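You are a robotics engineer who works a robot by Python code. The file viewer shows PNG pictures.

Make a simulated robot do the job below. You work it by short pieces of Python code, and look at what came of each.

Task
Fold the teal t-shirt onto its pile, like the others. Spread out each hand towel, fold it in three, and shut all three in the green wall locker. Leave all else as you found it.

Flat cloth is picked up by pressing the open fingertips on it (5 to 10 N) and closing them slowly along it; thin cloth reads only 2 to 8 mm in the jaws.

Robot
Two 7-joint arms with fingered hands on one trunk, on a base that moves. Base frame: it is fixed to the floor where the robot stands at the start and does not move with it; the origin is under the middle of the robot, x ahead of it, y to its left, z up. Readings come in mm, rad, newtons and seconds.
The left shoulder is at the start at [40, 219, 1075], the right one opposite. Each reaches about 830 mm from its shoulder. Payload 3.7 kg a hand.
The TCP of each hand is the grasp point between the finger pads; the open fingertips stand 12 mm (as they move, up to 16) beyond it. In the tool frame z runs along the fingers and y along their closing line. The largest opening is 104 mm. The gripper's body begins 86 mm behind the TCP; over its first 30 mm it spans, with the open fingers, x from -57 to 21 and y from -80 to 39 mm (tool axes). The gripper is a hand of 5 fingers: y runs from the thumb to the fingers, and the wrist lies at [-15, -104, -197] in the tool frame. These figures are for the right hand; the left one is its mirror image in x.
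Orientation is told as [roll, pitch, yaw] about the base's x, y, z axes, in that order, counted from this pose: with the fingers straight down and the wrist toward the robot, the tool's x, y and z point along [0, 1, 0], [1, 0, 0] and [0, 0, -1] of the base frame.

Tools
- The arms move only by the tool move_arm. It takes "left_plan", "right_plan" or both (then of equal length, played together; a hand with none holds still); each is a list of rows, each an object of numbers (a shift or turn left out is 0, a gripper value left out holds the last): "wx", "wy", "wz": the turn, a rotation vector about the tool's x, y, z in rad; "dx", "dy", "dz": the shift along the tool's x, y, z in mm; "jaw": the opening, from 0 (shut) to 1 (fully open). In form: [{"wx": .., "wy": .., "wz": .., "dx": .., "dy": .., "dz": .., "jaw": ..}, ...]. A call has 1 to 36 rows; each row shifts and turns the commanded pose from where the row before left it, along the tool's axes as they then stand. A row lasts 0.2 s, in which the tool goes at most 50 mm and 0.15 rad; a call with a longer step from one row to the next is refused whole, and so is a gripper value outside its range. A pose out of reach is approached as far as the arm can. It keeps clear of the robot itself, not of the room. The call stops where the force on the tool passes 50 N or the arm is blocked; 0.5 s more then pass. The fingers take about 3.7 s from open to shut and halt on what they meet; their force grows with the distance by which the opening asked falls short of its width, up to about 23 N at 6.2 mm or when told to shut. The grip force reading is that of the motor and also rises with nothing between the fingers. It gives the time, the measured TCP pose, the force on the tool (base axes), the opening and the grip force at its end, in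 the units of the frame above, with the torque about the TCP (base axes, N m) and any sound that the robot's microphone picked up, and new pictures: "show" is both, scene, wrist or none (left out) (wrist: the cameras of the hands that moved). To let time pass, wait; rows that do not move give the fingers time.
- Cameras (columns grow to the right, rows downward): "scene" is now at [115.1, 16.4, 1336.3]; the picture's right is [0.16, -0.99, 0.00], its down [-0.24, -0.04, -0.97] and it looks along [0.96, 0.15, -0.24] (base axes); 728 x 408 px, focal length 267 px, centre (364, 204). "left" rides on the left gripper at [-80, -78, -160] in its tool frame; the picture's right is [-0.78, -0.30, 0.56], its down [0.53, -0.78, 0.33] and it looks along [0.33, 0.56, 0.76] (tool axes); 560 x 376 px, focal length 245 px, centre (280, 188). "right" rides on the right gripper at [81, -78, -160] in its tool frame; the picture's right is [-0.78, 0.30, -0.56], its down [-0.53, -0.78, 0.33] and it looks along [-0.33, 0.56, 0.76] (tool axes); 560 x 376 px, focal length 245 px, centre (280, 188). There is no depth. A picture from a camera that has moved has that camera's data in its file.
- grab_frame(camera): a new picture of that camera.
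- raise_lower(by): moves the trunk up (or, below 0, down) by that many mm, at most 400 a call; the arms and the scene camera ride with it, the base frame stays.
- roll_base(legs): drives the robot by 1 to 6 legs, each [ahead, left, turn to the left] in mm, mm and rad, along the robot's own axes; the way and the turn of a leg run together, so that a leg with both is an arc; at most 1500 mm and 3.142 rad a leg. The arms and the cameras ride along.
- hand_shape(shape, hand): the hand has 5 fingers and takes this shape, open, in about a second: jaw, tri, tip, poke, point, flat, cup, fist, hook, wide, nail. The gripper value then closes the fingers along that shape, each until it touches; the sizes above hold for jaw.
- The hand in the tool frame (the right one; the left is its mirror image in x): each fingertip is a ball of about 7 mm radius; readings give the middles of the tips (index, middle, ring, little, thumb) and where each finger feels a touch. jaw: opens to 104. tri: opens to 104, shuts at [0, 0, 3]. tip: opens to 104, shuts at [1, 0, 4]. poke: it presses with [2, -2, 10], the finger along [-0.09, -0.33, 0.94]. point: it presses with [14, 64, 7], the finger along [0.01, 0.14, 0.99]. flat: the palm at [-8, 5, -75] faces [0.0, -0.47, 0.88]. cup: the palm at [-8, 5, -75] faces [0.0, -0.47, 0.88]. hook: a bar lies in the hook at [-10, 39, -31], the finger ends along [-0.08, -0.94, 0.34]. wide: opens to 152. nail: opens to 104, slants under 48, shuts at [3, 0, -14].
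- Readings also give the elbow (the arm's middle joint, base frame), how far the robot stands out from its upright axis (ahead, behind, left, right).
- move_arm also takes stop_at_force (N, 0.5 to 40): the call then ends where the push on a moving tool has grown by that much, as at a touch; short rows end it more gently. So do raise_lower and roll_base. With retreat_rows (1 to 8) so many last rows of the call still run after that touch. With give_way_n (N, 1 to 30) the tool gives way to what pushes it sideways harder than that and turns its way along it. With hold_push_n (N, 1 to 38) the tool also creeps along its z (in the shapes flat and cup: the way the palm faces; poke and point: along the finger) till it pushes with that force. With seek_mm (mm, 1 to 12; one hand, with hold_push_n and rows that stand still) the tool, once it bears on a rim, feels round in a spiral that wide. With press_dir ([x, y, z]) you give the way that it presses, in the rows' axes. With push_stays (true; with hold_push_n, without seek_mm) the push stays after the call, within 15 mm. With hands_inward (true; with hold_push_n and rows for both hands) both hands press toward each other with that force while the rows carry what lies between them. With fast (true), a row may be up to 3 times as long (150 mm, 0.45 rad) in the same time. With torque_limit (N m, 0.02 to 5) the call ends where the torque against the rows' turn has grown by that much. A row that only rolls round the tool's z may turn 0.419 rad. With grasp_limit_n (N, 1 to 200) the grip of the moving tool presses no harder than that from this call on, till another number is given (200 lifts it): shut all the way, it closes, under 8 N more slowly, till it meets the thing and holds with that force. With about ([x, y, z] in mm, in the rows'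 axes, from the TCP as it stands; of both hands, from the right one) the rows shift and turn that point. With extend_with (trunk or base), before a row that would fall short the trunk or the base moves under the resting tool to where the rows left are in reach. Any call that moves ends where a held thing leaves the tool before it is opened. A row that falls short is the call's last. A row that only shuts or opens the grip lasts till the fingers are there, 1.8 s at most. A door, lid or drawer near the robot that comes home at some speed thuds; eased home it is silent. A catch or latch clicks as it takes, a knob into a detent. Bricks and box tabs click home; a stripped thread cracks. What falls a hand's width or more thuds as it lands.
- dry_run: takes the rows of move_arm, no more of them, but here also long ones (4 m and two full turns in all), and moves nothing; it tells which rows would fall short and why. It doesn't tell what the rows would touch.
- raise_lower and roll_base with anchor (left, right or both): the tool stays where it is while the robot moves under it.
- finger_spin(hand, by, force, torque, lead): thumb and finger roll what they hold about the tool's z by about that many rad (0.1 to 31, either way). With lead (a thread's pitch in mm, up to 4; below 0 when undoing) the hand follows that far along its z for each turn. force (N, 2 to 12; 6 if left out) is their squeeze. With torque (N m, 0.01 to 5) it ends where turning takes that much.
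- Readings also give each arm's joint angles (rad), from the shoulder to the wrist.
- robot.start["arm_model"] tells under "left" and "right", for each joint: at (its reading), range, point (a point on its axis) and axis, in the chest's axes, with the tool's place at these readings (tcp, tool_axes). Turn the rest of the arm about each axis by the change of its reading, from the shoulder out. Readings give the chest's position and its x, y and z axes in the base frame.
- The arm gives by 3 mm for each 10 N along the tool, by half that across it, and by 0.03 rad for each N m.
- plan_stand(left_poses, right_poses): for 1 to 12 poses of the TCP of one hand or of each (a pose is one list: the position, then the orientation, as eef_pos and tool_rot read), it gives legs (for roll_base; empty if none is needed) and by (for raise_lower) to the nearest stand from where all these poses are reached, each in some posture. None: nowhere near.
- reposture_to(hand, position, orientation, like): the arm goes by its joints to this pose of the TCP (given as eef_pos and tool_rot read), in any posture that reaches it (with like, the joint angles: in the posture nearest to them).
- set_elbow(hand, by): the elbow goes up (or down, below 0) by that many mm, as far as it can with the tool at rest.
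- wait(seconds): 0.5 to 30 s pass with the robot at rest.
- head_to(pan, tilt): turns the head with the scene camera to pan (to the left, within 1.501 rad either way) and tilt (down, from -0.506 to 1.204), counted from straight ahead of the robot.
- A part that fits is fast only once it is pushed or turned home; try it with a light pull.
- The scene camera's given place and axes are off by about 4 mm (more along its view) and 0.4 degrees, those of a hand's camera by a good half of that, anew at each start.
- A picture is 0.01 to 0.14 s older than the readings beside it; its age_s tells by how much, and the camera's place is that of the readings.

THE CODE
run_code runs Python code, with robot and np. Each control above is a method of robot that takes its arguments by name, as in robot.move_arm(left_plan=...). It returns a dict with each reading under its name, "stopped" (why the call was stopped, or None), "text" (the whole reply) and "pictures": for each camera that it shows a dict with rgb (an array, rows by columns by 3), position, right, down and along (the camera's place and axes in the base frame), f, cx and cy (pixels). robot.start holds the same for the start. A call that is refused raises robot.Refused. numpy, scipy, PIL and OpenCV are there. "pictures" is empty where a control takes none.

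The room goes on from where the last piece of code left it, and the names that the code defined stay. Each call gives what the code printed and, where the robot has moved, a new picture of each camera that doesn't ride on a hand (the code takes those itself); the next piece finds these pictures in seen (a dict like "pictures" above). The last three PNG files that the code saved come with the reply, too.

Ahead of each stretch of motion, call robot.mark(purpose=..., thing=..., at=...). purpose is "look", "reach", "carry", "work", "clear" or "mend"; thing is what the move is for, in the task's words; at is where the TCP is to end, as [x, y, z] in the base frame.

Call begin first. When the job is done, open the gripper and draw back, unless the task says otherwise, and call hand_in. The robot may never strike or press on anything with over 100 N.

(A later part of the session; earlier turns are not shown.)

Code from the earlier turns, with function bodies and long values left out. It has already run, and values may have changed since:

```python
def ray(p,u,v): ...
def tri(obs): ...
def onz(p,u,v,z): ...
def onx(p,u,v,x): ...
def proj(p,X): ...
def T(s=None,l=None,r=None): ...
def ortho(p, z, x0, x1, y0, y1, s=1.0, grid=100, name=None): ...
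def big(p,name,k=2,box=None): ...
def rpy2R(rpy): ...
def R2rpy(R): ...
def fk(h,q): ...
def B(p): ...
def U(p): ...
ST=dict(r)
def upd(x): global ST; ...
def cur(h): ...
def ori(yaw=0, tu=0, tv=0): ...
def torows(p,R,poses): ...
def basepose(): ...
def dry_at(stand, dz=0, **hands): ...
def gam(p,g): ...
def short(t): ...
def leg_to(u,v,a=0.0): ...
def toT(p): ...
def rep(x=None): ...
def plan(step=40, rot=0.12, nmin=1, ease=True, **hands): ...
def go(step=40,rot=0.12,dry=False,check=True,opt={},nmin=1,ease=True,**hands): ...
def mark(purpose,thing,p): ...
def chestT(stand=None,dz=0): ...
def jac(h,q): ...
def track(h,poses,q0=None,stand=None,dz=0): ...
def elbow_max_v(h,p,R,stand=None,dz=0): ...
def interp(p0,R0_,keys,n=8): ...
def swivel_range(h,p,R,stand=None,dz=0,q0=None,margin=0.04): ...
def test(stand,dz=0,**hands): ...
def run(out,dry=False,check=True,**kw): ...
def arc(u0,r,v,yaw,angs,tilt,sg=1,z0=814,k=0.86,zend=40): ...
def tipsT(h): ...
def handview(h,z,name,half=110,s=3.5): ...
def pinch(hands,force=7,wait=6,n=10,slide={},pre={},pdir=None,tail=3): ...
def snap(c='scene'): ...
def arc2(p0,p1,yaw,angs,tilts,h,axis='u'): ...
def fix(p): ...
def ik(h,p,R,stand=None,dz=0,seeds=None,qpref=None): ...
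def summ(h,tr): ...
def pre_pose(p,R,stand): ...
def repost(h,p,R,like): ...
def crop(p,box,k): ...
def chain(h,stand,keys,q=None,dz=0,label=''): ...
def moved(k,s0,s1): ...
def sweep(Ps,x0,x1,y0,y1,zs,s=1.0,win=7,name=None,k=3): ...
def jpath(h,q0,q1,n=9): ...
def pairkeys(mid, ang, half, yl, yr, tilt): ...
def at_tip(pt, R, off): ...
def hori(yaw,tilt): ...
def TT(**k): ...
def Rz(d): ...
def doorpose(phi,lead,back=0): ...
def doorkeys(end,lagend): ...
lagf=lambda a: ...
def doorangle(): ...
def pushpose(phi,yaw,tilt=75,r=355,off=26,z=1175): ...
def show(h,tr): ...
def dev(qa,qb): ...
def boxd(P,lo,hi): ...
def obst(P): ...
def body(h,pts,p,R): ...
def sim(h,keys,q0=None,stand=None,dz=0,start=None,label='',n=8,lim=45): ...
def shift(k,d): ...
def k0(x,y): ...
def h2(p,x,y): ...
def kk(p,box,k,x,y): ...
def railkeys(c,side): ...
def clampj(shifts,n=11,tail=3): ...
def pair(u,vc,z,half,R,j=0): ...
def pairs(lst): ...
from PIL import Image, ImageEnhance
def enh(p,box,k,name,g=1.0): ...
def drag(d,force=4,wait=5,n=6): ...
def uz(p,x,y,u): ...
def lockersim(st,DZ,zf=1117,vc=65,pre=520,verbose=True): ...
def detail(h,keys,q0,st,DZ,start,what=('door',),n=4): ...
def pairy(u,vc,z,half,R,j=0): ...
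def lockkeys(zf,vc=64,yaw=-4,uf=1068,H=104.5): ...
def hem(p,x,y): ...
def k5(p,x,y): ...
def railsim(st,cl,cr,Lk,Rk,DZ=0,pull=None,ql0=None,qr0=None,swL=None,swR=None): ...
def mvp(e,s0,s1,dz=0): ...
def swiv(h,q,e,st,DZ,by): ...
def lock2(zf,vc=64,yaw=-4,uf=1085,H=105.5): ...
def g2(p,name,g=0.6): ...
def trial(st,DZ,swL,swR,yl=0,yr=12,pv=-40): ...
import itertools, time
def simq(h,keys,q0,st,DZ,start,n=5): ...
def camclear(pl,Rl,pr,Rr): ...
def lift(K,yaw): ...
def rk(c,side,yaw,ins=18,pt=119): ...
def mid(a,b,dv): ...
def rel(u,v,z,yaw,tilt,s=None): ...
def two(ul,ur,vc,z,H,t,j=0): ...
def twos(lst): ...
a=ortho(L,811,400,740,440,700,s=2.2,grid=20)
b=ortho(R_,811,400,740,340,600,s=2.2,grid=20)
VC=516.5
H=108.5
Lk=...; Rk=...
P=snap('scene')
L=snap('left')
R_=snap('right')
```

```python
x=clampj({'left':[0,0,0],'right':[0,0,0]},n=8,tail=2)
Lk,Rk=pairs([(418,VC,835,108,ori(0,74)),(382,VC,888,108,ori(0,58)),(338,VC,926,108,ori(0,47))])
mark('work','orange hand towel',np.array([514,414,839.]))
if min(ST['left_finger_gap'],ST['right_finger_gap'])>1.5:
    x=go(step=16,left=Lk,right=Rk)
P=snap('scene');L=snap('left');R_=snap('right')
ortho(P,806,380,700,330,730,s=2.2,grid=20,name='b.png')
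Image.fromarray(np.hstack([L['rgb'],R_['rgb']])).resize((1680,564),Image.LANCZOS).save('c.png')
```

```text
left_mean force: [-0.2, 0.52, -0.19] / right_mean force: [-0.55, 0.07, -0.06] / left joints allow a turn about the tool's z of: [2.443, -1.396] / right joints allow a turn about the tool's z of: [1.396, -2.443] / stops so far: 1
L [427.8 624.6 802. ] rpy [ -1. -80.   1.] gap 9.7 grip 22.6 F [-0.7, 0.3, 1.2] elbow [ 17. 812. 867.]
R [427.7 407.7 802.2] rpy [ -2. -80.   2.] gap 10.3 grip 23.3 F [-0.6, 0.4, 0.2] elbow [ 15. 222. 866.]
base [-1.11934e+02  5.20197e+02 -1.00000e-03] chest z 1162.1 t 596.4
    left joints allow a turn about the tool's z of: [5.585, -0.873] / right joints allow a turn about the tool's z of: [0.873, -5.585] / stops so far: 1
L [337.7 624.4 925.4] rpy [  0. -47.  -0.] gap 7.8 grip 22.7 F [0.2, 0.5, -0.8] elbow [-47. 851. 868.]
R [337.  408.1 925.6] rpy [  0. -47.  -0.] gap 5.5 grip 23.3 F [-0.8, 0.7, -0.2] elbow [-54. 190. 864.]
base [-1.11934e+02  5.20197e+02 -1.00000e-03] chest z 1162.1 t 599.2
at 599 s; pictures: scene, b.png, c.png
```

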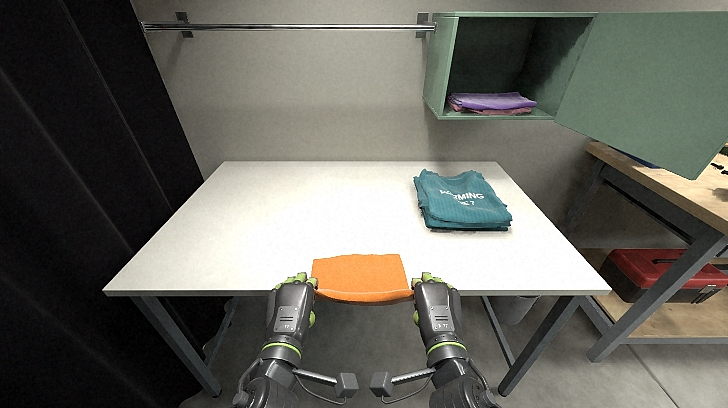

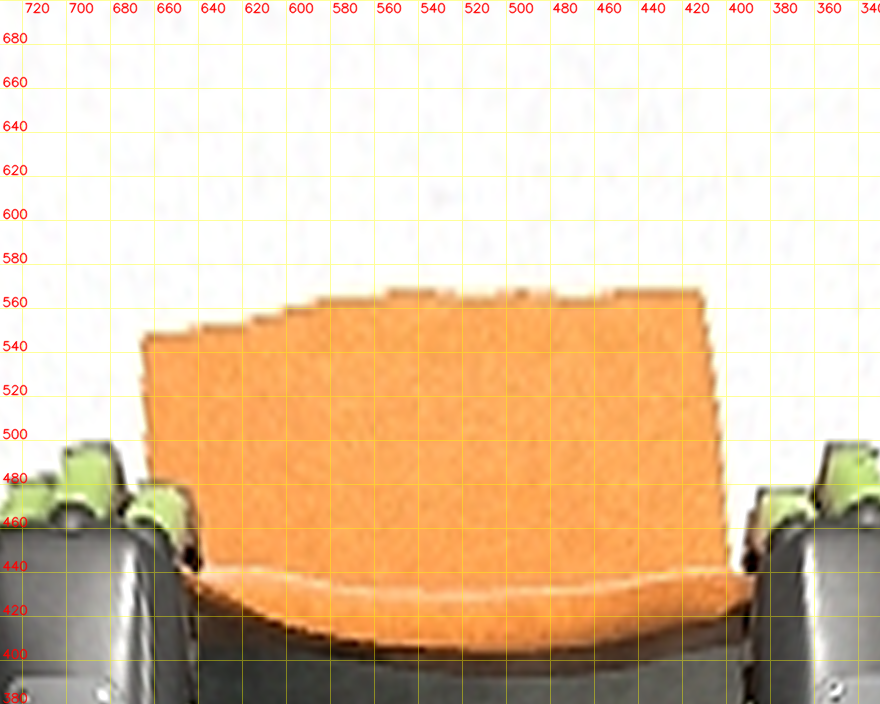

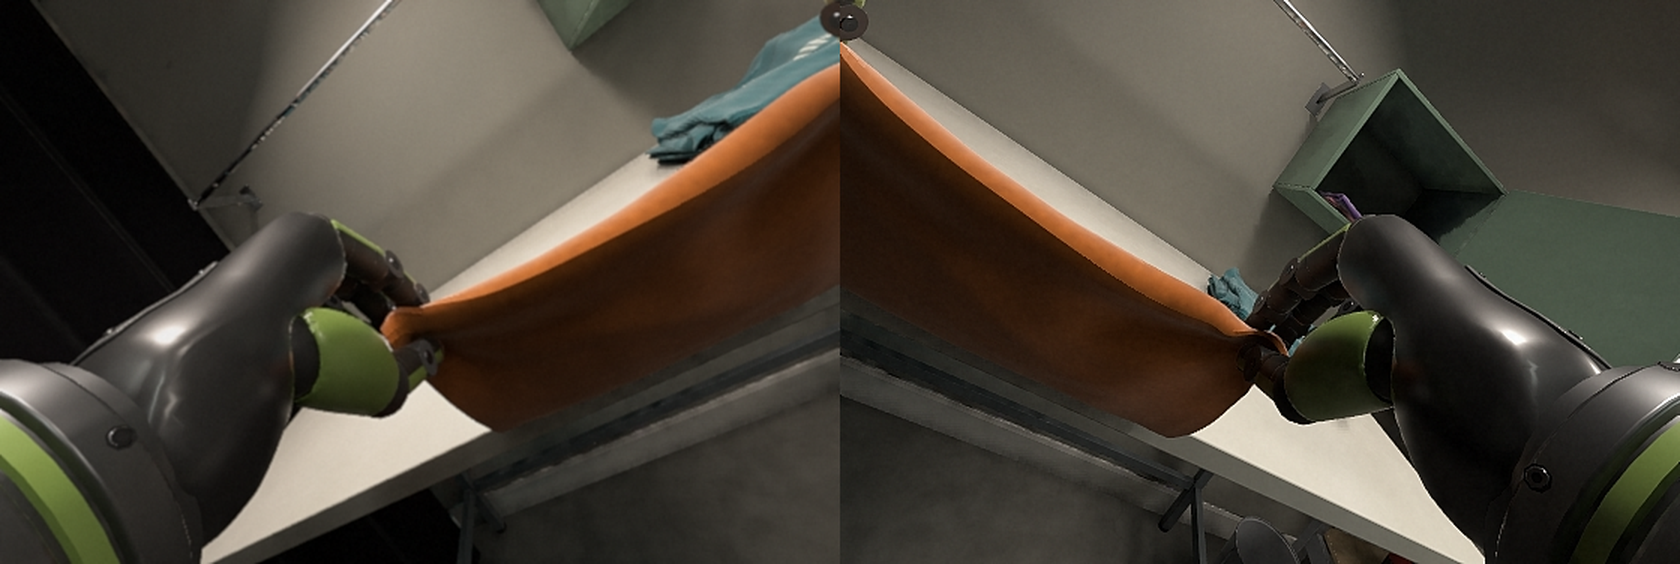

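```python
Lk,Rk=twos([(333,323,VC+2,929,108,47)])
x=go(step=8,left=Lk,right=Rk)
P=snap('scene')
ortho(P,806,380,700,330,730,s=2.2,grid=20,name='b.png')
```

```text
left joints allow a turn about the tool's z of: [5.585, -0.873] / right joints allow a turn about the tool's z of: [0.873, -5.76] / stops so far: 1
L [332.7 626.8 929.2] rpy [  0. -47.   0.] gap 7.8 grip 22.5 F [0.3, 0.3, -0.8] elbow [-49. 851. 868.]
R [323.7 410.8 928.8] rpy [  0. -47.  -0.] gap 5.5 grip 22.9 F [-0.1, 0.5, -0.3] elbow [-63. 192. 863.]
base [-1.11934e+02  5.20197e+02 -1.00000e-03] chest z 1162.2 t 600.7
at 601 s; pictures: scene, b.png
```

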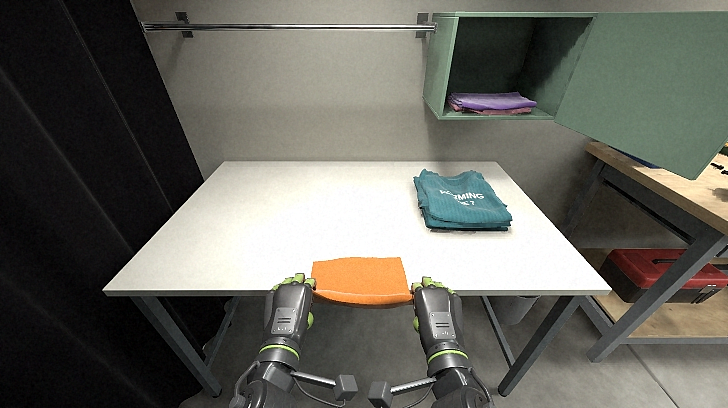

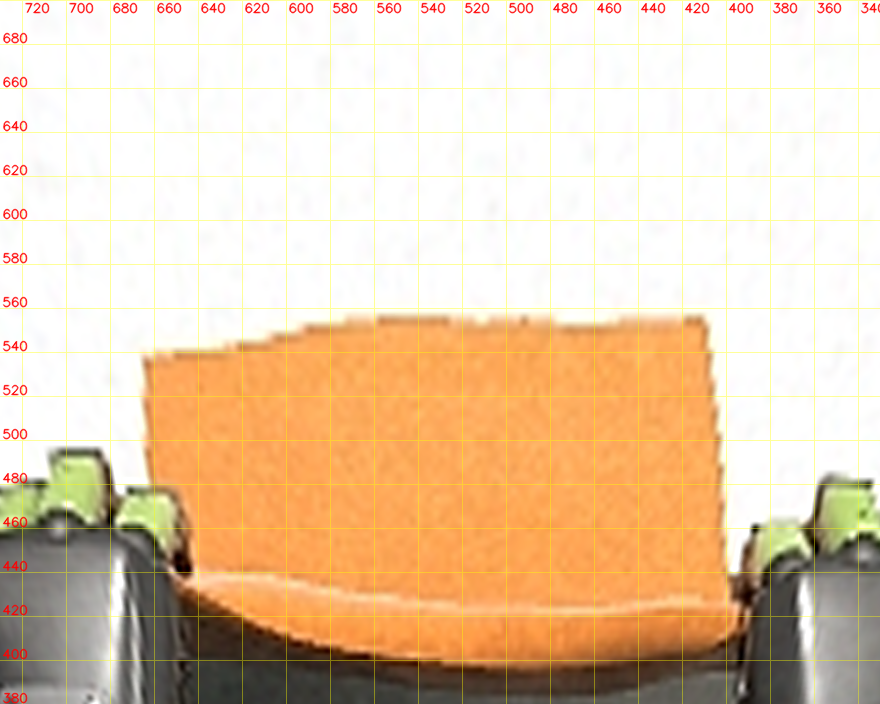

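```python
Lk,Rk=twos([(388,388,521,941,108,30),(431,434,526,920,108,16),(472,477,530,877,108,2),(506,512,533,839,108,-10)])
sim('left',Lk);sim('right',Rk)
x=go(step=16,left=Lk,right=Rk)
P=snap('scene');L=snap('left');R_=snap('right')
ortho(P,812,380,700,330,730,s=2.2,grid=20,name='b.png')
Image.fromarray(np.hstack([L['rgb'],R_['rgb']])).resize((1680,564),Image.LANCZOS).save('c.png')
```

```text
left err 0.001 margins [1.22 0.5  1.86 0.18 2.16 0.47 2.11] q_end [ 0.85  0.1  -0.48  1.19  0.26 -1.49  0.4 ] elbow end [177. 764. 967.] max v 849.0 min z 867.0
       near: {}
   right err 0.001 margins [1.17 0.43 1.89 0.15 2.16 0.47 2.14] q_end [ 0.87  0.03 -0.46  1.12  0.2  -1.47  0.4 ] elbow end [182. 301. 972.] max v 301.0 min z 864.0
       near: {}
    left joints allow a turn about the tool's z of: [1.222, -1.222] / right joints allow a turn about the tool's z of: [1.047, -1.222] / stops so far: 1
L [507.1 641.  839.6] rpy [ 0. 10. -0.] gap 7.6 grip 23.0 F [-0.1, 0.2, -0.4] elbow [182. 781. 976.]
R [512.4 424.6 839.6] rpy [-0. 10. -0.] gap 4.2 grip 23.2 F [-0.3, 0.6, 0.3] elbow [189. 275. 983.]
base [-1.11934e+02  5.20197e+02 -1.00000e-03] chest z 1161.6 t 605.3
at 605 s; pictures: scene, b.png, c.png
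```

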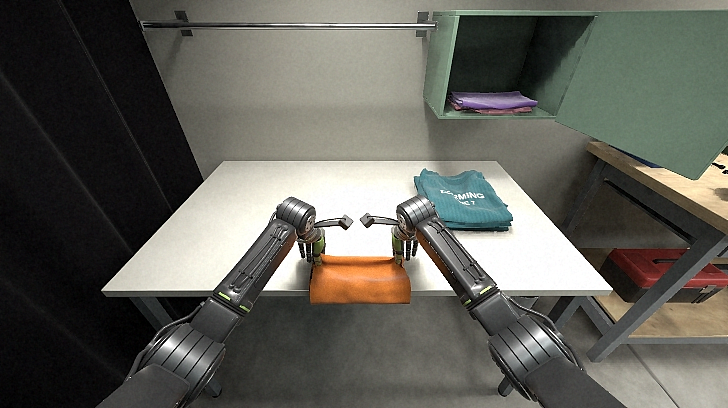

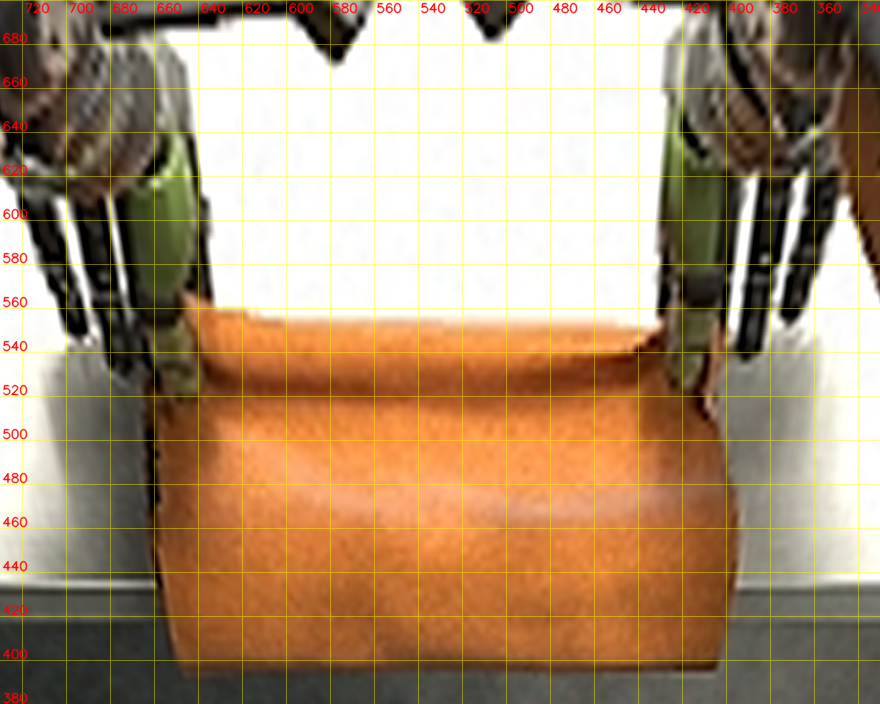

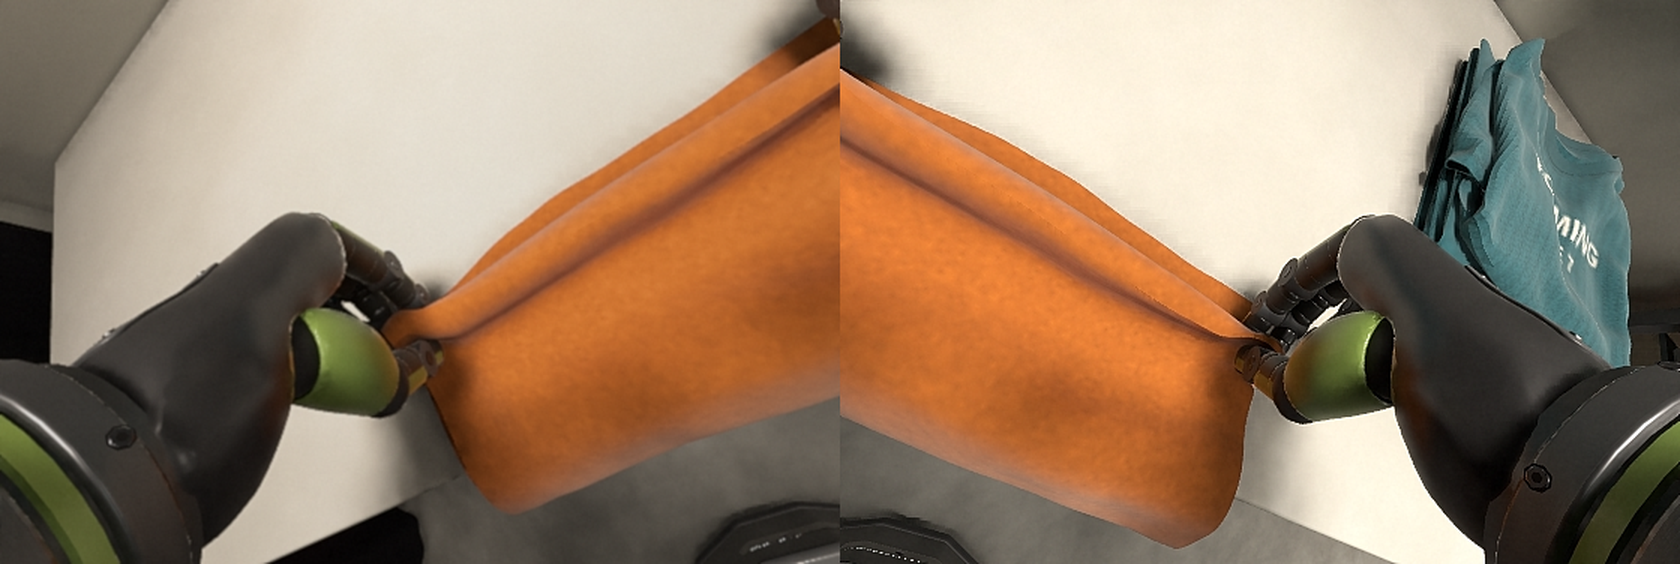

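```python
Lk,Rk=twos([(518,527,533,839,108,-10,0.15),(534,543,533,841,108,-10,0.32)])
mark('clear','orange hand towel',Rk[-1][0])
x=go(step=6,nmin=6,ease=False,left=Lk,right=Rk)
P=snap('scene');L=snap('left');R_=snap('right')
ortho(P,815,380,700,330,730,s=2.2,grid=20,name='b.png')
Image.fromarray(np.hstack([L['rgb'],R_['rgb']])).resize((1680,564),Image.LANCZOS).save('c.png')
```

```text
left joints allow a turn about the tool's z of: [1.047, -0.873] / right joints allow a turn about the tool's z of: [0.698, -0.873] / stops so far: 1
L [534.4 641.1 840.7] rpy [ 0. 10. -0.] gap 32.7 grip 0.0 F [-0.2, 0.6, -0.2] elbow [197. 767. 995.]
R [543.4 425.  841.3] rpy [-0. 10. -0.] gap 32.7 grip 0.0 F [-0.5, 0.5, 0.3] elbow [ 206.  294. 1009.]
base [-1.11934e+02  5.20197e+02 -1.00000e-03] chest z 1161.6 t 607.2
at 607 s; pictures: scene, b.png, c.png
```

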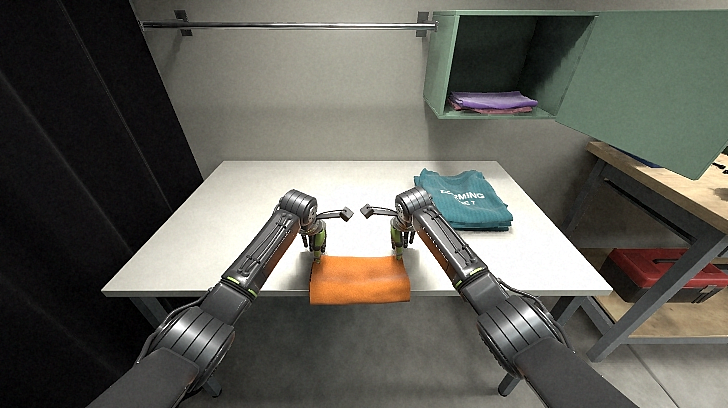

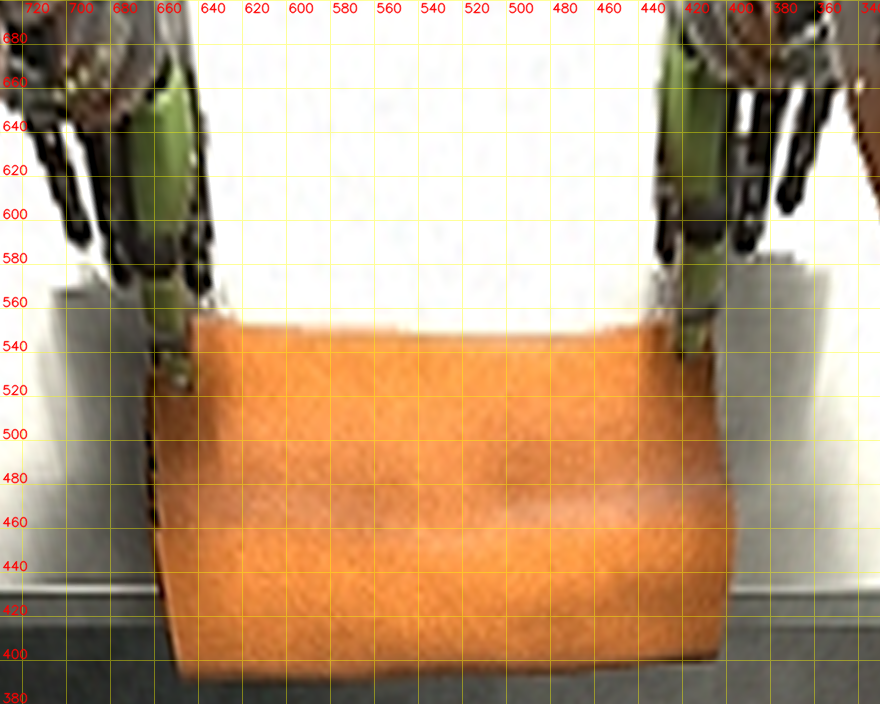

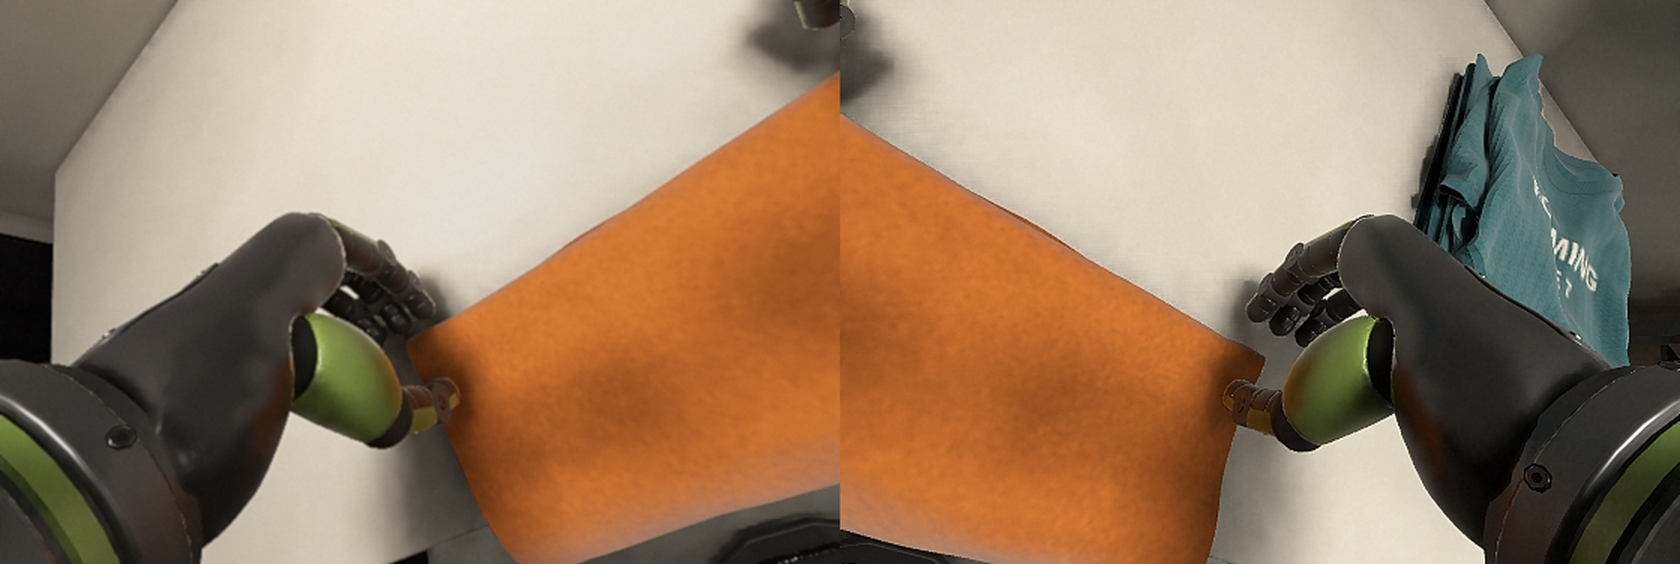

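```python
VC=528;H=108
Lk,Rk=twos([(522,528,531,862,H,-6,0.4),(448,450,VC,862,H,8,0.6),(401,404,VC,836,H,22,0.65),(391,394,VC,816,H,50,0.65),(407,408,VC,807,H,72,0.62),(430,429,VC,804,H,80,0.55)])
sim('left',Lk,label='L');sim('right',Rk,label='R')
mark('reach','orange hand towel',Rk[-1][0])
x=go(step=24,left=Lk,right=Rk)
P=snap('scene');L=snap('left');R_=snap('right')
ortho(P,815,340,660,330,730,s=2.2,grid=20,name='b.png')
Image.fromarray(np.hstack([L['rgb'],R_['rgb']])).resize((1680,564),Image.LANCZOS).save('c.png')
```

```text
L   left err 0.002 margins [1.16 0.52 1.68 0.51 0.82 0.55 0.59] q_end [ 0.23  0.29 -0.88  1.22 -2.05 -1.1   2.41] elbow end [ 12. 815. 865.] max v 858.0 min z 860.0
       near: {}
R   right err 0.002 margins [1.22 0.46 1.62 0.54 0.86 0.55 0.63] q_end [ 0.26  0.28 -0.94  1.21 -2.   -1.13  2.37] elbow end [ 19. 231. 866.] max v 295.0 min z 861.0
       near: {}
    left joints allow a turn about the tool's z of: [2.443, -1.396] / right joints allow a turn about the tool's z of: [1.396, -2.443] / stops so far: 1
L [429.3 635.3 804.3] rpy [  0. -80.  -0.] gap 57.4 grip 0.0 F [-0.1, 0.4, -0.2] elbow [ 11. 814. 866.]
R [428.7 418.6 804.3] rpy [  0. -80.   0.] gap 57.4 grip 0.0 F [-0.7, 0.5, 0.2] elbow [ 20. 226. 867.]
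base [-1.11934e+02  5.20197e+02 -1.00000e-03] chest z 1162.8 t 611.0
at 611 s; pictures: scene, b.png, c.png
```

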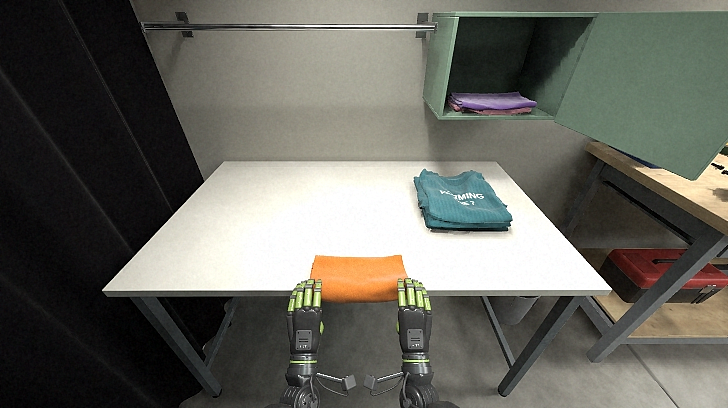

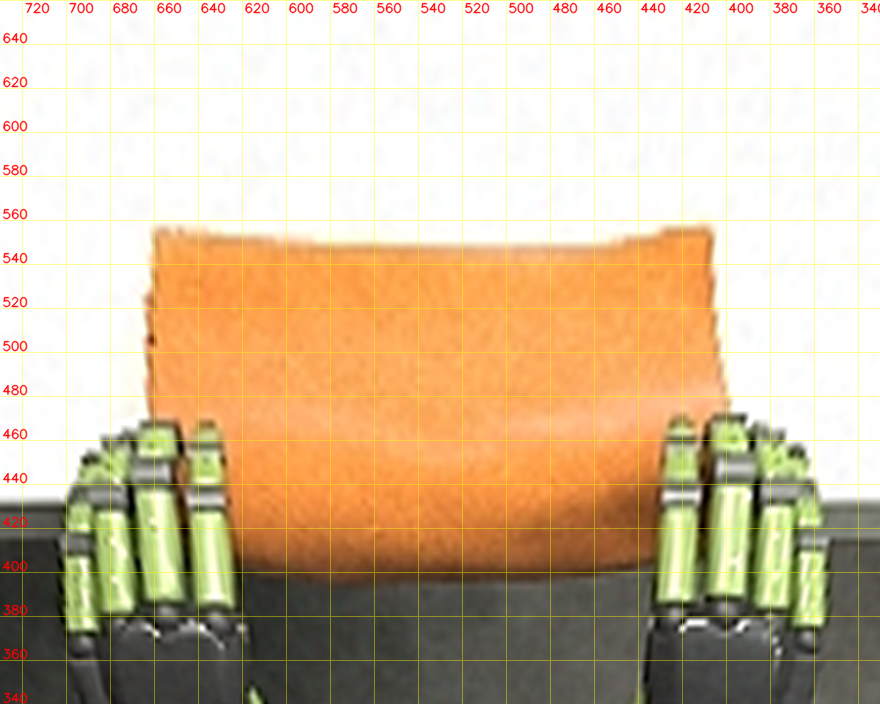

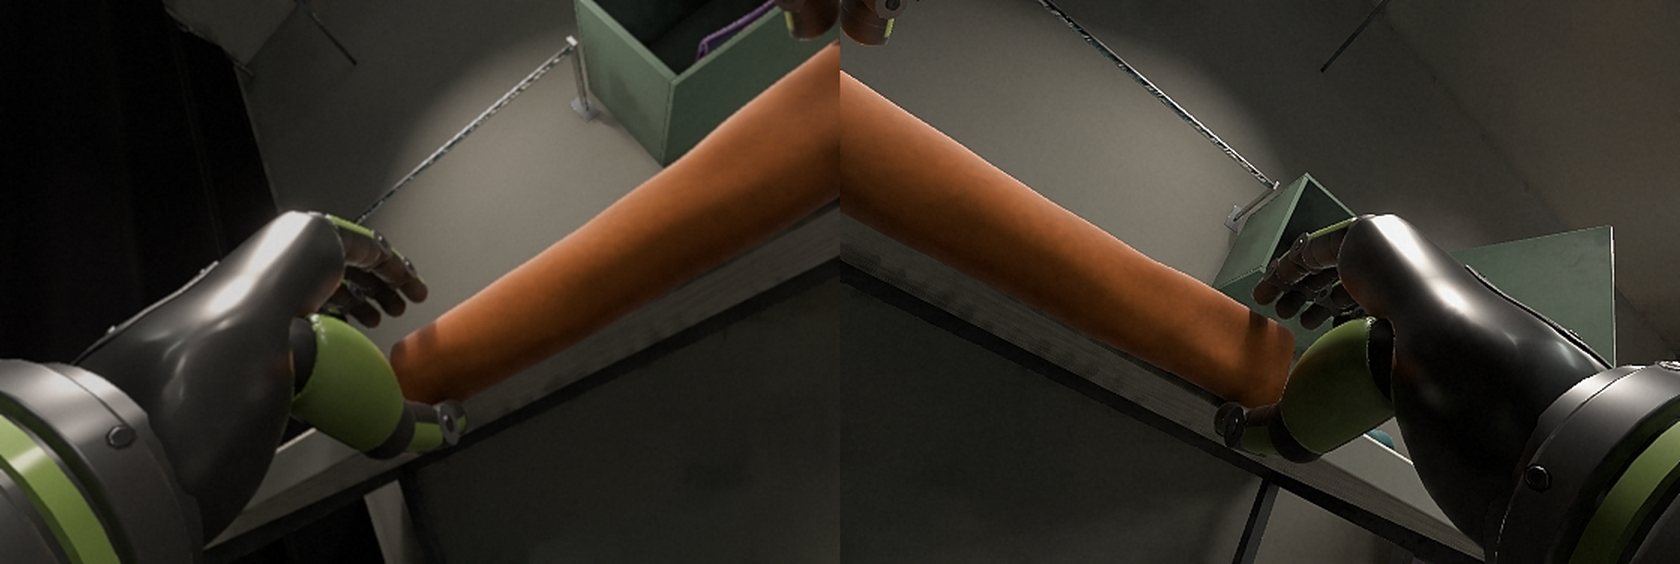

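```python
enh(P,(300,245,420,315),10,'c.png',1.6);g2(L,'a.png',0.5);g2(R_,'b.png',0.5)
# crease silhouettes, assuming depth u
for nm,cam,pts in (('L',L,[(560/1.5,240/1.5),(600/1.5,322/1.5),(690/1.5,152/1.5),(745/1.5,240/1.5),(435/1.5,322/1.5),(455/1.5,398/1.5)]),('R',R_,[(330/1.5,265/1.5),(290/1.5,352/1.5),(100/1.5,130/1.5),(60/1.5,232/1.5),(420/1.5,313/1.5),(400/1.5,405/1.5)])):
    for p in pts: print(nm,np.round(p),[onx(cam,*p,u).round().tolist() for u in (405,420,435)])
```

```text
L [373. 160.] [[405.0, 553.0, 806.0], [420.0, 553.0, 812.0], [435.0, 552.0, 817.0]]
L [400. 215.] [[405.0, 558.0, 772.0], [420.0, 558.0, 774.0], [435.0, 558.0, 776.0]]
L [460. 101.] [[405.0, 502.0, 808.0], [420.0, 496.0, 813.0], [435.0, 491.0, 819.0]]
L [497. 160.] [[405.0, 509.0, 773.0], [420.0, 504.0, 775.0], [435.0, 499.0, 777.0]]
L [290. 215.] [[405.0, 615.0, 805.0], [420.0, 622.0, 811.0], [435.0, 628.0, 816.0]]
L [303. 265.] [[405.0, 622.0, 773.0], [420.0, 629.0, 775.0], [435.0, 635.0, 776.0]]
R [220. 177.] [[405.0, 481.0, 811.0], [420.0, 479.0, 817.0], [435.0, 477.0, 822.0]]
R [193. 235.] [[405.0, 477.0, 773.0], [420.0, 475.0, 775.0], [435.0, 472.0, 776.0]]
R [67. 87.] [[405.0, 569.0, 808.0], [420.0, 577.0, 813.0], [435.0, 584.0, 818.0]]
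R [ 40. 155.] [[405.0, 556.0, 773.0], [420.0, 562.0, 774.0], [435.0, 568.0, 776.0]]
R [280. 209.] [[405.0, 434.0, 815.0], [420.0, 428.0, 821.0], [435.0, 421.0, 827.0]]
R [267. 270.] [[405.0, 425.0, 775.0], [420.0, 418.0, 776.0], [435.0, 410.0, 778.0]]
at 611 s; pictures: c.png, a.png, b.png
```

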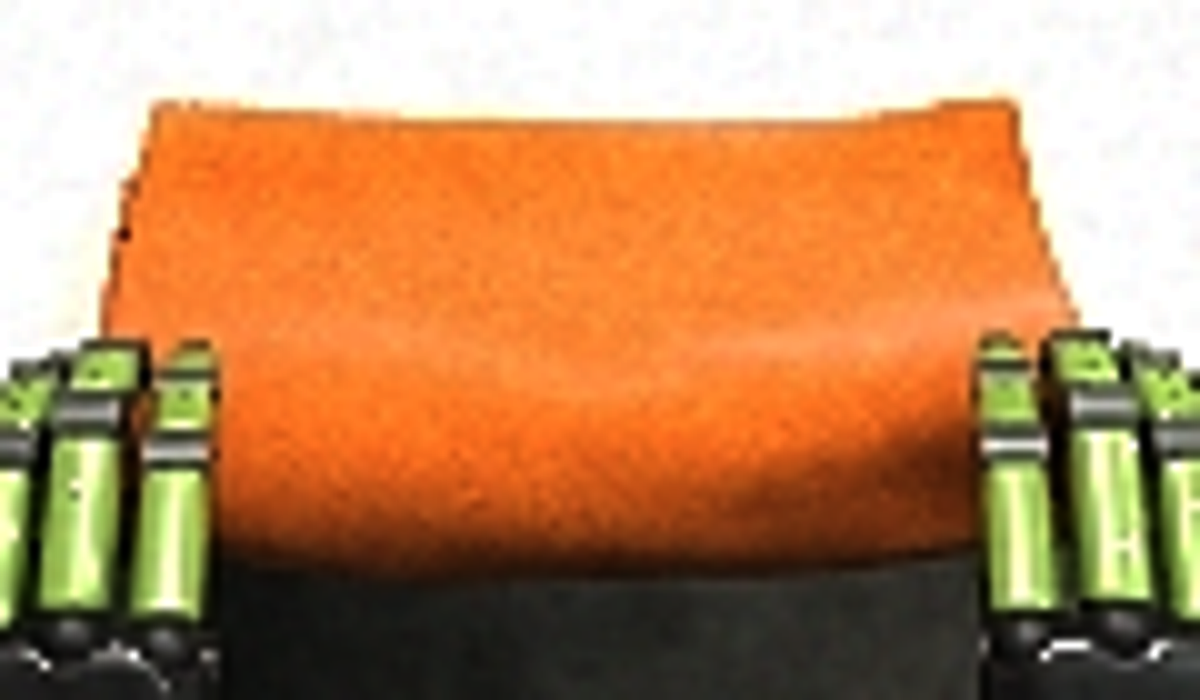

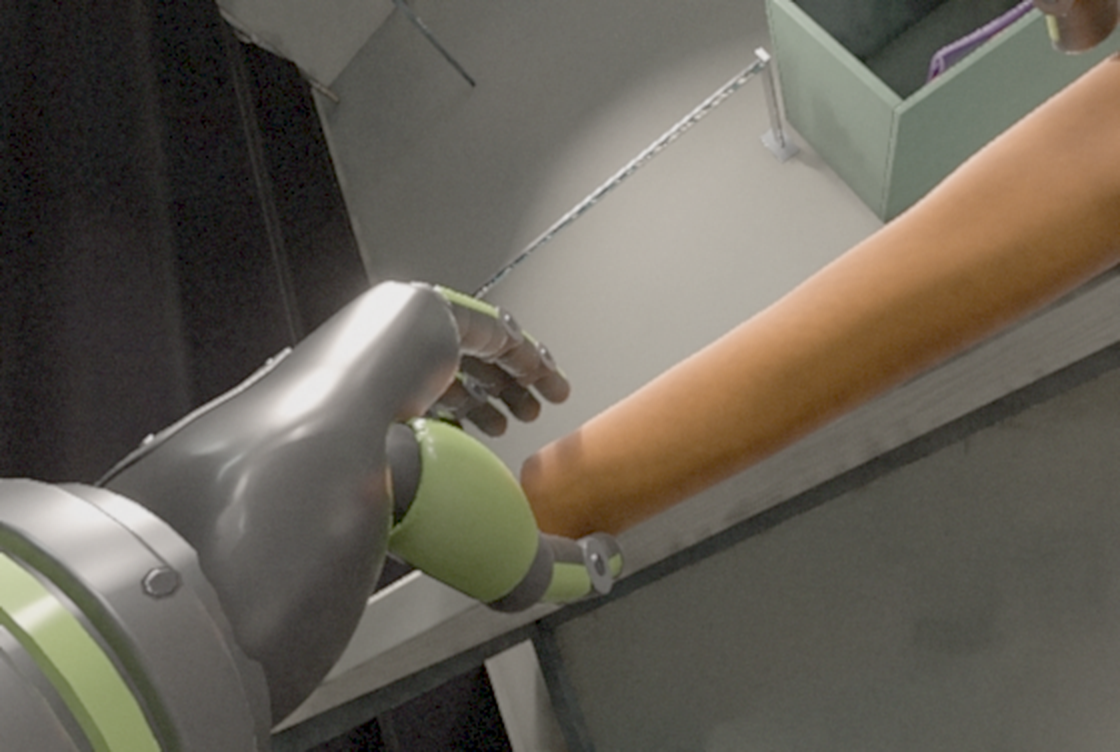

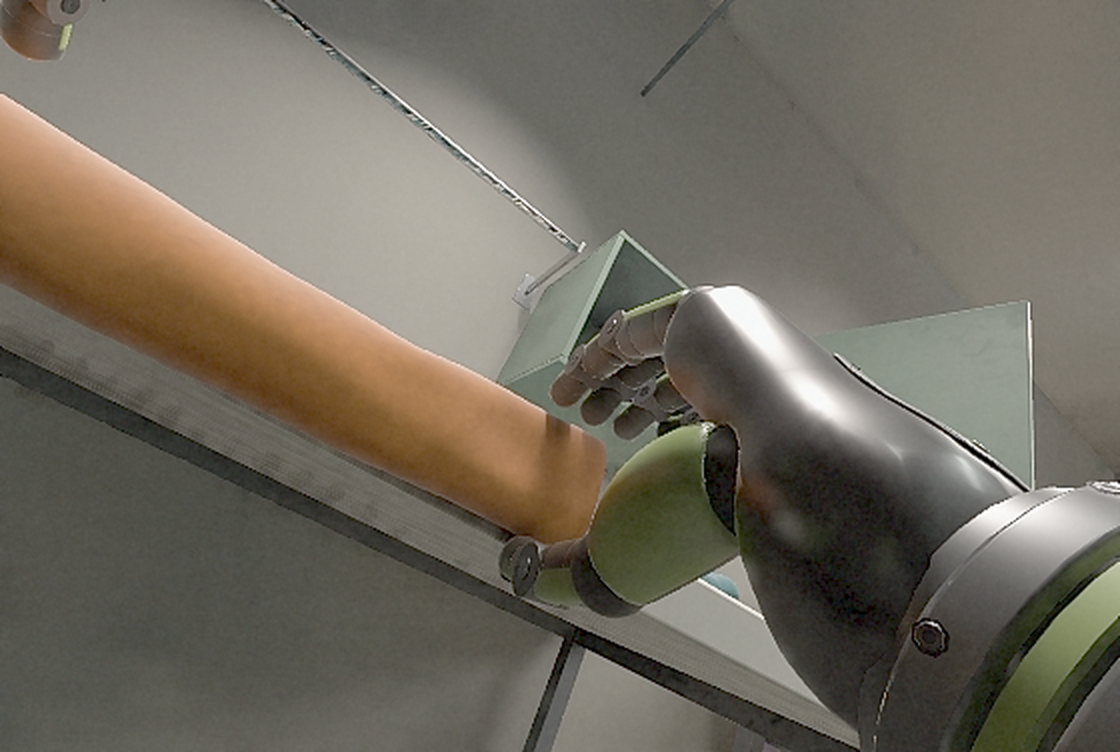

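```python
Rk=[(np.array([392,410,804.]),ori(0,78),0.6),(np.array([378,368,822.]),hori(18,68),0.6),(np.array([425,335,845.]),hori(48,58),0.6)]
sim('right',Rk,lim=70)
p,R=Rk[-1][:2]; c=p+R@np.array([81,-78,-160.]); print('cam',c.round())
cam=dict(position=c,right=R@np.array([-0.78,0.30,-0.56]),down=R@np.array([-0.53,-0.78,0.33]),along=R@np.array([-0.33,0.56,0.76]),f=245,cx=280,cy=188)
for X in ([400,400,790],[460,398,815],[550,406,812]): print(X,proj(cam,X).round())
```

```text
right err 0.118 margins [1.3  0.69 0.   0.84 0.79 0.82 0.  ] q_end [ 1.47  0.78 -2.57  1.57 -1.55 -1.14  3.  ] elbow end [ 157.   86. 1124.] max v 226.0 min z 866.0
       near: {'table': (50, 'thumb')}
cam [246. 258. 864.]
[400, 400, 790] [166. 242.]
[460, 398, 815] [227. 229.]
[550, 406, 812] [259. 238.]
at 611 s; pictures: none, as the robot has not moved
```

```python
def camat(p,R): return dict(position=p+R@np.array([81,-78,-160.]),right=R@np.array([-0.78,0.30,-0.56]),down=R@np.array([-0.53,-0.78,0.33]),along=R@np.array([-0.33,0.56,0.76]),f=245,cx=280,cy=188)
res=[]
for u,v,yaw,pt in itertools.product((420,460,500),(260,290,320),(15,25,35),(35,45,55)):
    p=np.array([u,v,850.]);R=hori(yaw,pt);cam=camat(p,R);d=np.array([455,399,812])-cam['position']
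    ang=np.degrees(np.arctan2(d[1],d[0]));el=np.degrees(np.arctan2(-d[2],np.hypot(d[0],d[1])))
    px=np.array([proj(cam,X) for X in ([405,400,785],[460,398,820],[540,405,812])])
    if ang>36 and px[:,0].min()>15 and px[:,0].max()<245 and px[:,1].max()<365:
        r=simq('right',[(np.array([392,410,804.]),ori(0,78)),(np.array([385,(v+410)/2-10,832.]),hori(yaw*0.4,(pt+78)/2)),(p,R)],ST['right_joint angles'],None,0,cur('right'))
        if r['m'].min()>0.15 and r['err']<0.01: res.append((round(np.linalg.norm(p-cur('right')[0])),u,v,yaw,pt,round(ang),round(el),round(np.linalg.norm(d)),float(r['m'].min().round(2)),round(min(r['w'].values())),px.round().tolist()))
for r in sorted(res)[:12]: print(r)
```

```text
(130, 500, 320, 35, 35, 38, 37, 206, 0.64, 42, [[49.0, 243.0], [159.0, 195.0], [215.0, 189.0]])
(140, 460, 290, 35, 35, 38, 30, 248, 0.64, 55, [[97.0, 200.0], [177.0, 168.0], [220.0, 170.0]])
(154, 500, 290, 35, 35, 46, 34, 222, 0.64, 42, [[27.0, 207.0], [137.0, 168.0], [198.0, 170.0]])
(165, 420, 260, 35, 35, 38, 25, 292, 0.64, 56, [[126.0, 173.0], [189.0, 150.0], [224.0, 156.0]])
(168, 460, 260, 25, 35, 38, 30, 248, 0.64, 56, [[47.0, 185.0], [137.0, 146.0], [185.0, 146.0]])
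(168, 460, 260, 25, 45, 37, 23, 247, 0.2, 49, [[33.0, 193.0], [128.0, 157.0], [173.0, 163.0]])
(168, 460, 260, 35, 35, 44, 28, 265, 0.64, 55, [[78.0, 173.0], [159.0, 147.0], [205.0, 154.0]])
at 611 s; pictures: none, as the robot has not moved
```

```python
Rk=[(np.array([392,408,804.]),ori(0,77),0.62),(np.array([390,345,832.]),hori(14,56),0.62),(np.array([470,295,848.]),hori(35,37),0.62)]
sim('right',Rk,lim=70)
mark('look','orange hand towel',Rk[-1][0])
x=go(step=24,right=Rk)
R_=snap('right');g2(R_,'a.png',0.7)
px=proj(R_,[470,400,812]);print(px)
enh(R_,(int(px[0])-110,int(px[1])-55,int(px[0])+70,int(px[1])+65),8,'b.png',0.8)
```

```text
right err 0.0 margins [1.24 0.7  1.57 0.65 0.87 0.88 0.63] q_end [ 0.66  0.97 -1.    1.55 -0.91  0.13  1.98] elbow end [  55.   50. 1017.] max v 225.0 min z 866.0
       near: {'table': (47, 'thumb')}
    right joints allow a turn about the tool's z of: [3.316, -4.712] / stops so far: 1
L [429.5 634.9 804.6] rpy [  1. -80.  -1.] gap 57.4 grip 0.0 F [-0.2, 0.5, -0.5] elbow [ 10. 814. 866.]
R [469.2 295.4 846.4] rpy [  0. -37.  35.] gap 64.6 grip 0.1 F [-0.1, 0.1, 0.1] elbow [  59.   43. 1024.]
base [-1.11934e+02  5.20197e+02 -1.00000e-03] chest z 1162.8 t 614.3
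[175.76163724 178.0422799 ]
at 614 s; pictures: scene, a.png, b.png
```

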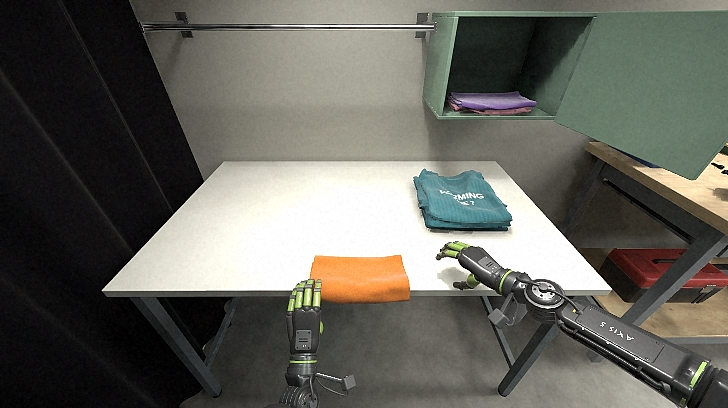

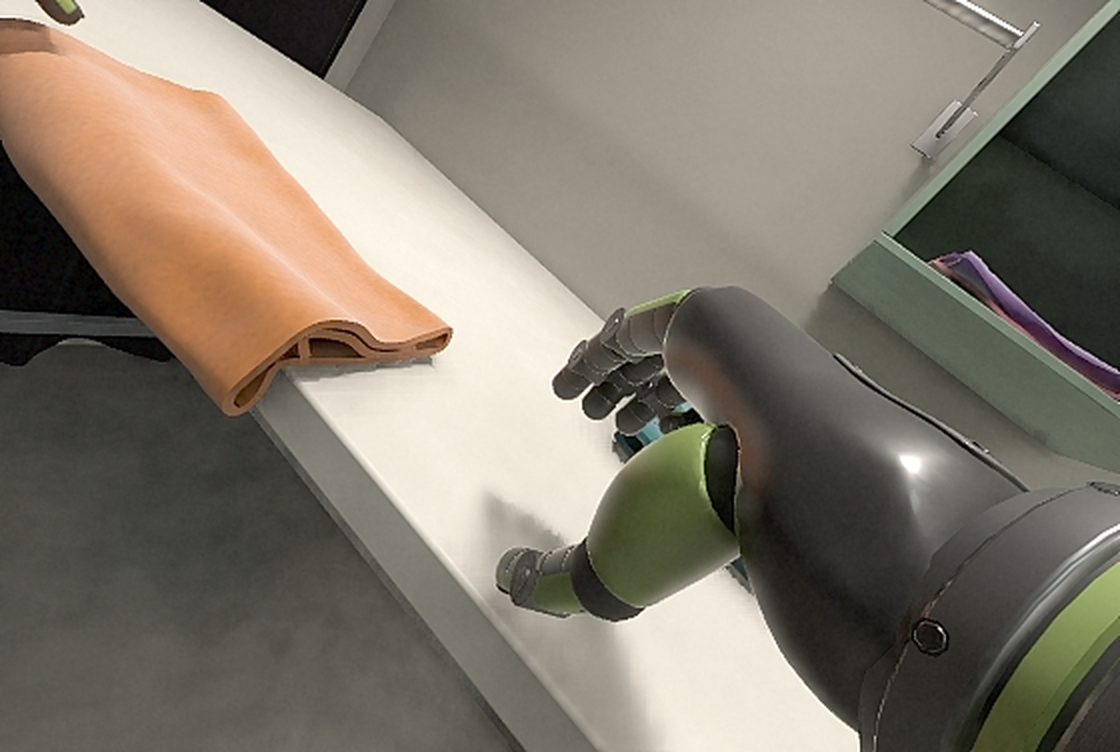

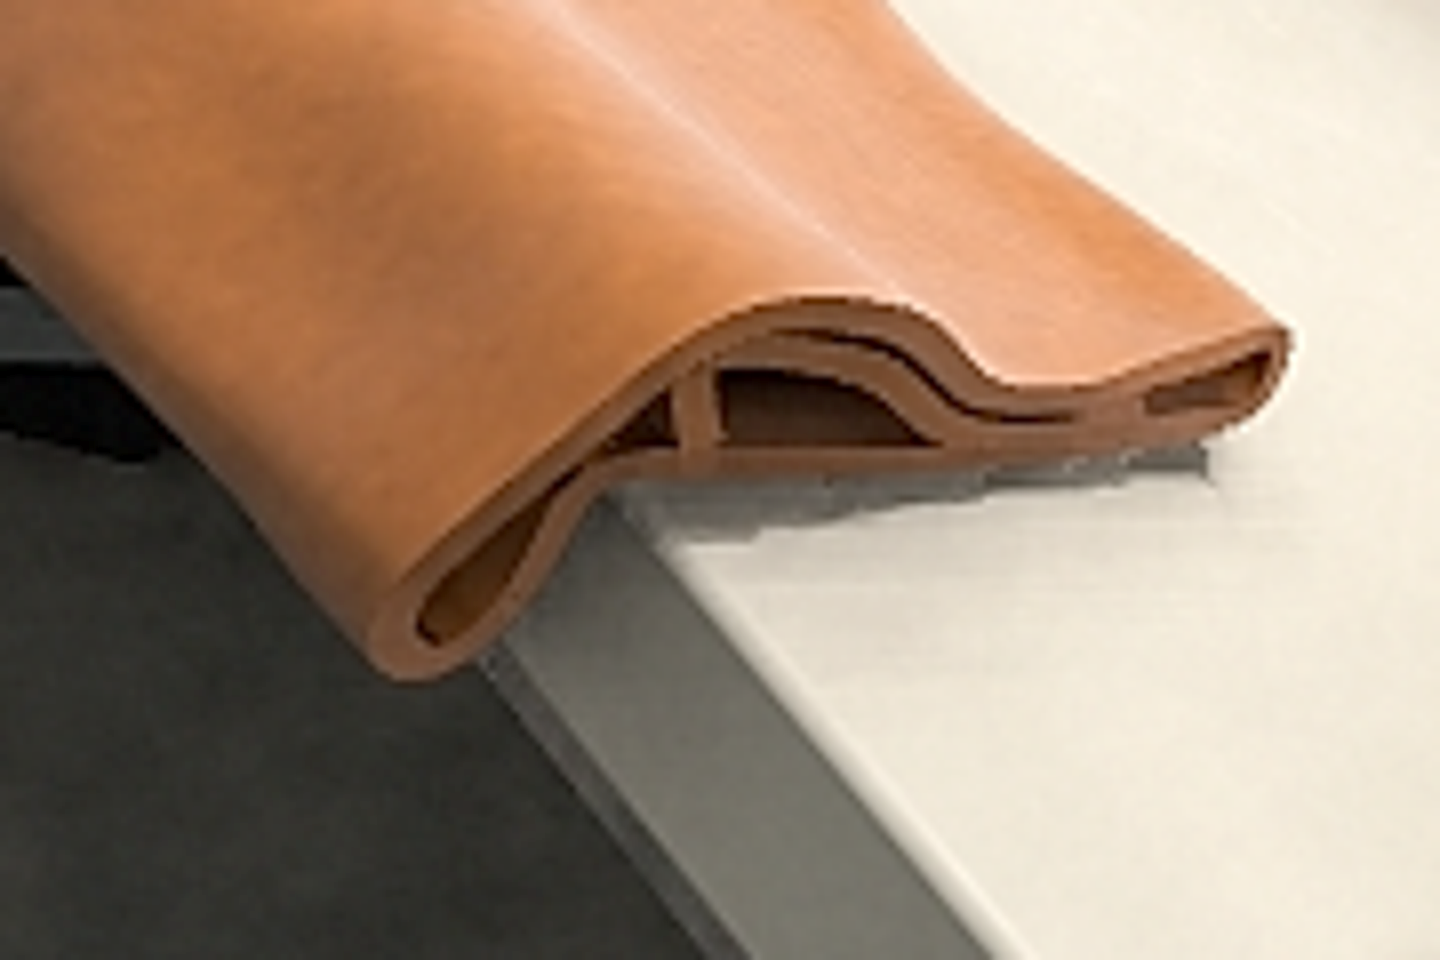

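```python
b0=(int(px[0])-110,int(px[1])-55)
def onv(p,x,y,v):
    o,d=ray(p,x,y); return (o+d*(v-o[1])/d[1]).round()
for nm,xy in dict(loop_tip=(400,682),edge=(605,485),foot=(698,445),hemtop=(700,360),humptop=(840,295),humpend=(945,445),valley=(1050,388),crease1=(1290,335),bottomhem=(1210,455)).items():
    print(nm,onv(*kk(R_,b0,8,*xy),401))
VC=530;H=105
Lk=[(np.array([392,636,804.]),ori(0,77),0.6),(np.array([385,636,845.]),ori(0,50),0.5),(np.array([455,635,872.]),ori(0,20),0.25),(np.array([520,VC+H,838.]),ori(0,4),0.1)]
Rk=[(np.array([478,320,856.]),hori(27,30),0.5),(np.array([490,355,864.]),hori(17,22),0.38),(np.array([508,400,862.]),hori(5,11),0.2),(np.array([520,VC-H,838.]),ori(0,4),0.1)]
sim('left',Lk,lim=60);sim('right',Rk,lim=60)
pl=plan(24,0.12,1,True,left=Lk,right=Rk)
print([int(camclear(a[0],a[1],b[0],b[1])[1]) for a,b in zip(pl['left'],pl['right'])])
for a in pl['left']:
    j=a[2]; g=7+52*j; t=a[0]+a[1]@np.array([0,-g,2]); f=a[0]+a[1]@np.array([0,g,4]); print(t[[0,2]].round(),f[[0,2]].round(),end=' | ')
```

```text
loop_tip [427. 401. 779.]
edge [437. 401. 806.]
foot [445. 401. 811.]
hemtop [439. 401. 823.]
humptop [451. 401. 832.]
humpend [480. 401. 811.]
valley [492. 401. 820.]
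crease1 [534. 401. 832.]
bottomhem [536. 401. 808.]
   left err 0.002 margins [1.11 0.58 1.68 0.52 0.82 0.71 0.61] q_end [ 0.75  0.18 -0.58  1.35  0.18 -1.29  0.53] elbow end [155. 786. 946.] max v 841.0 min z 859.0
       near: {'table': (54, 'thumb')}
   right err 0.002 margins [1.23 0.68 0.29 0.81 1.89 1.3  1.02] q_end [ 1.69  0.28 -2.27  1.33  0.97 -0.7   1.55] elbow end [ 236.  229. 1189.] max v 229.0 min z 1032.0
       near: {'table': (48, 'thumb')}
[325, 315, 297, 276, 254, 233, 213, 188, 160, 132, 106, 86, 66, 53, 48]
[410. 768.] [425. 839.] | [387. 767.] [405. 840.] | [379. 771.] [405. 841.] | [374. 784.] [406. 848.] | [369. 800.] [407. 858.] | [366. 815.] [409. 866.] | [367. 827.] [412. 870.] | [378. 839.] [424. 873.] | [396. 850.] [440. 876.] | [417. 858.] [459. 877.] | [438. 863.] [476. 875.] | [458. 861.] [492. 868.] | [480. 852.] [510. 855.] | [498. 841.] [525. 842.] | [508. 835.] [532. 835.] |
at 614 s; pictures: none, as the robot has not moved
```

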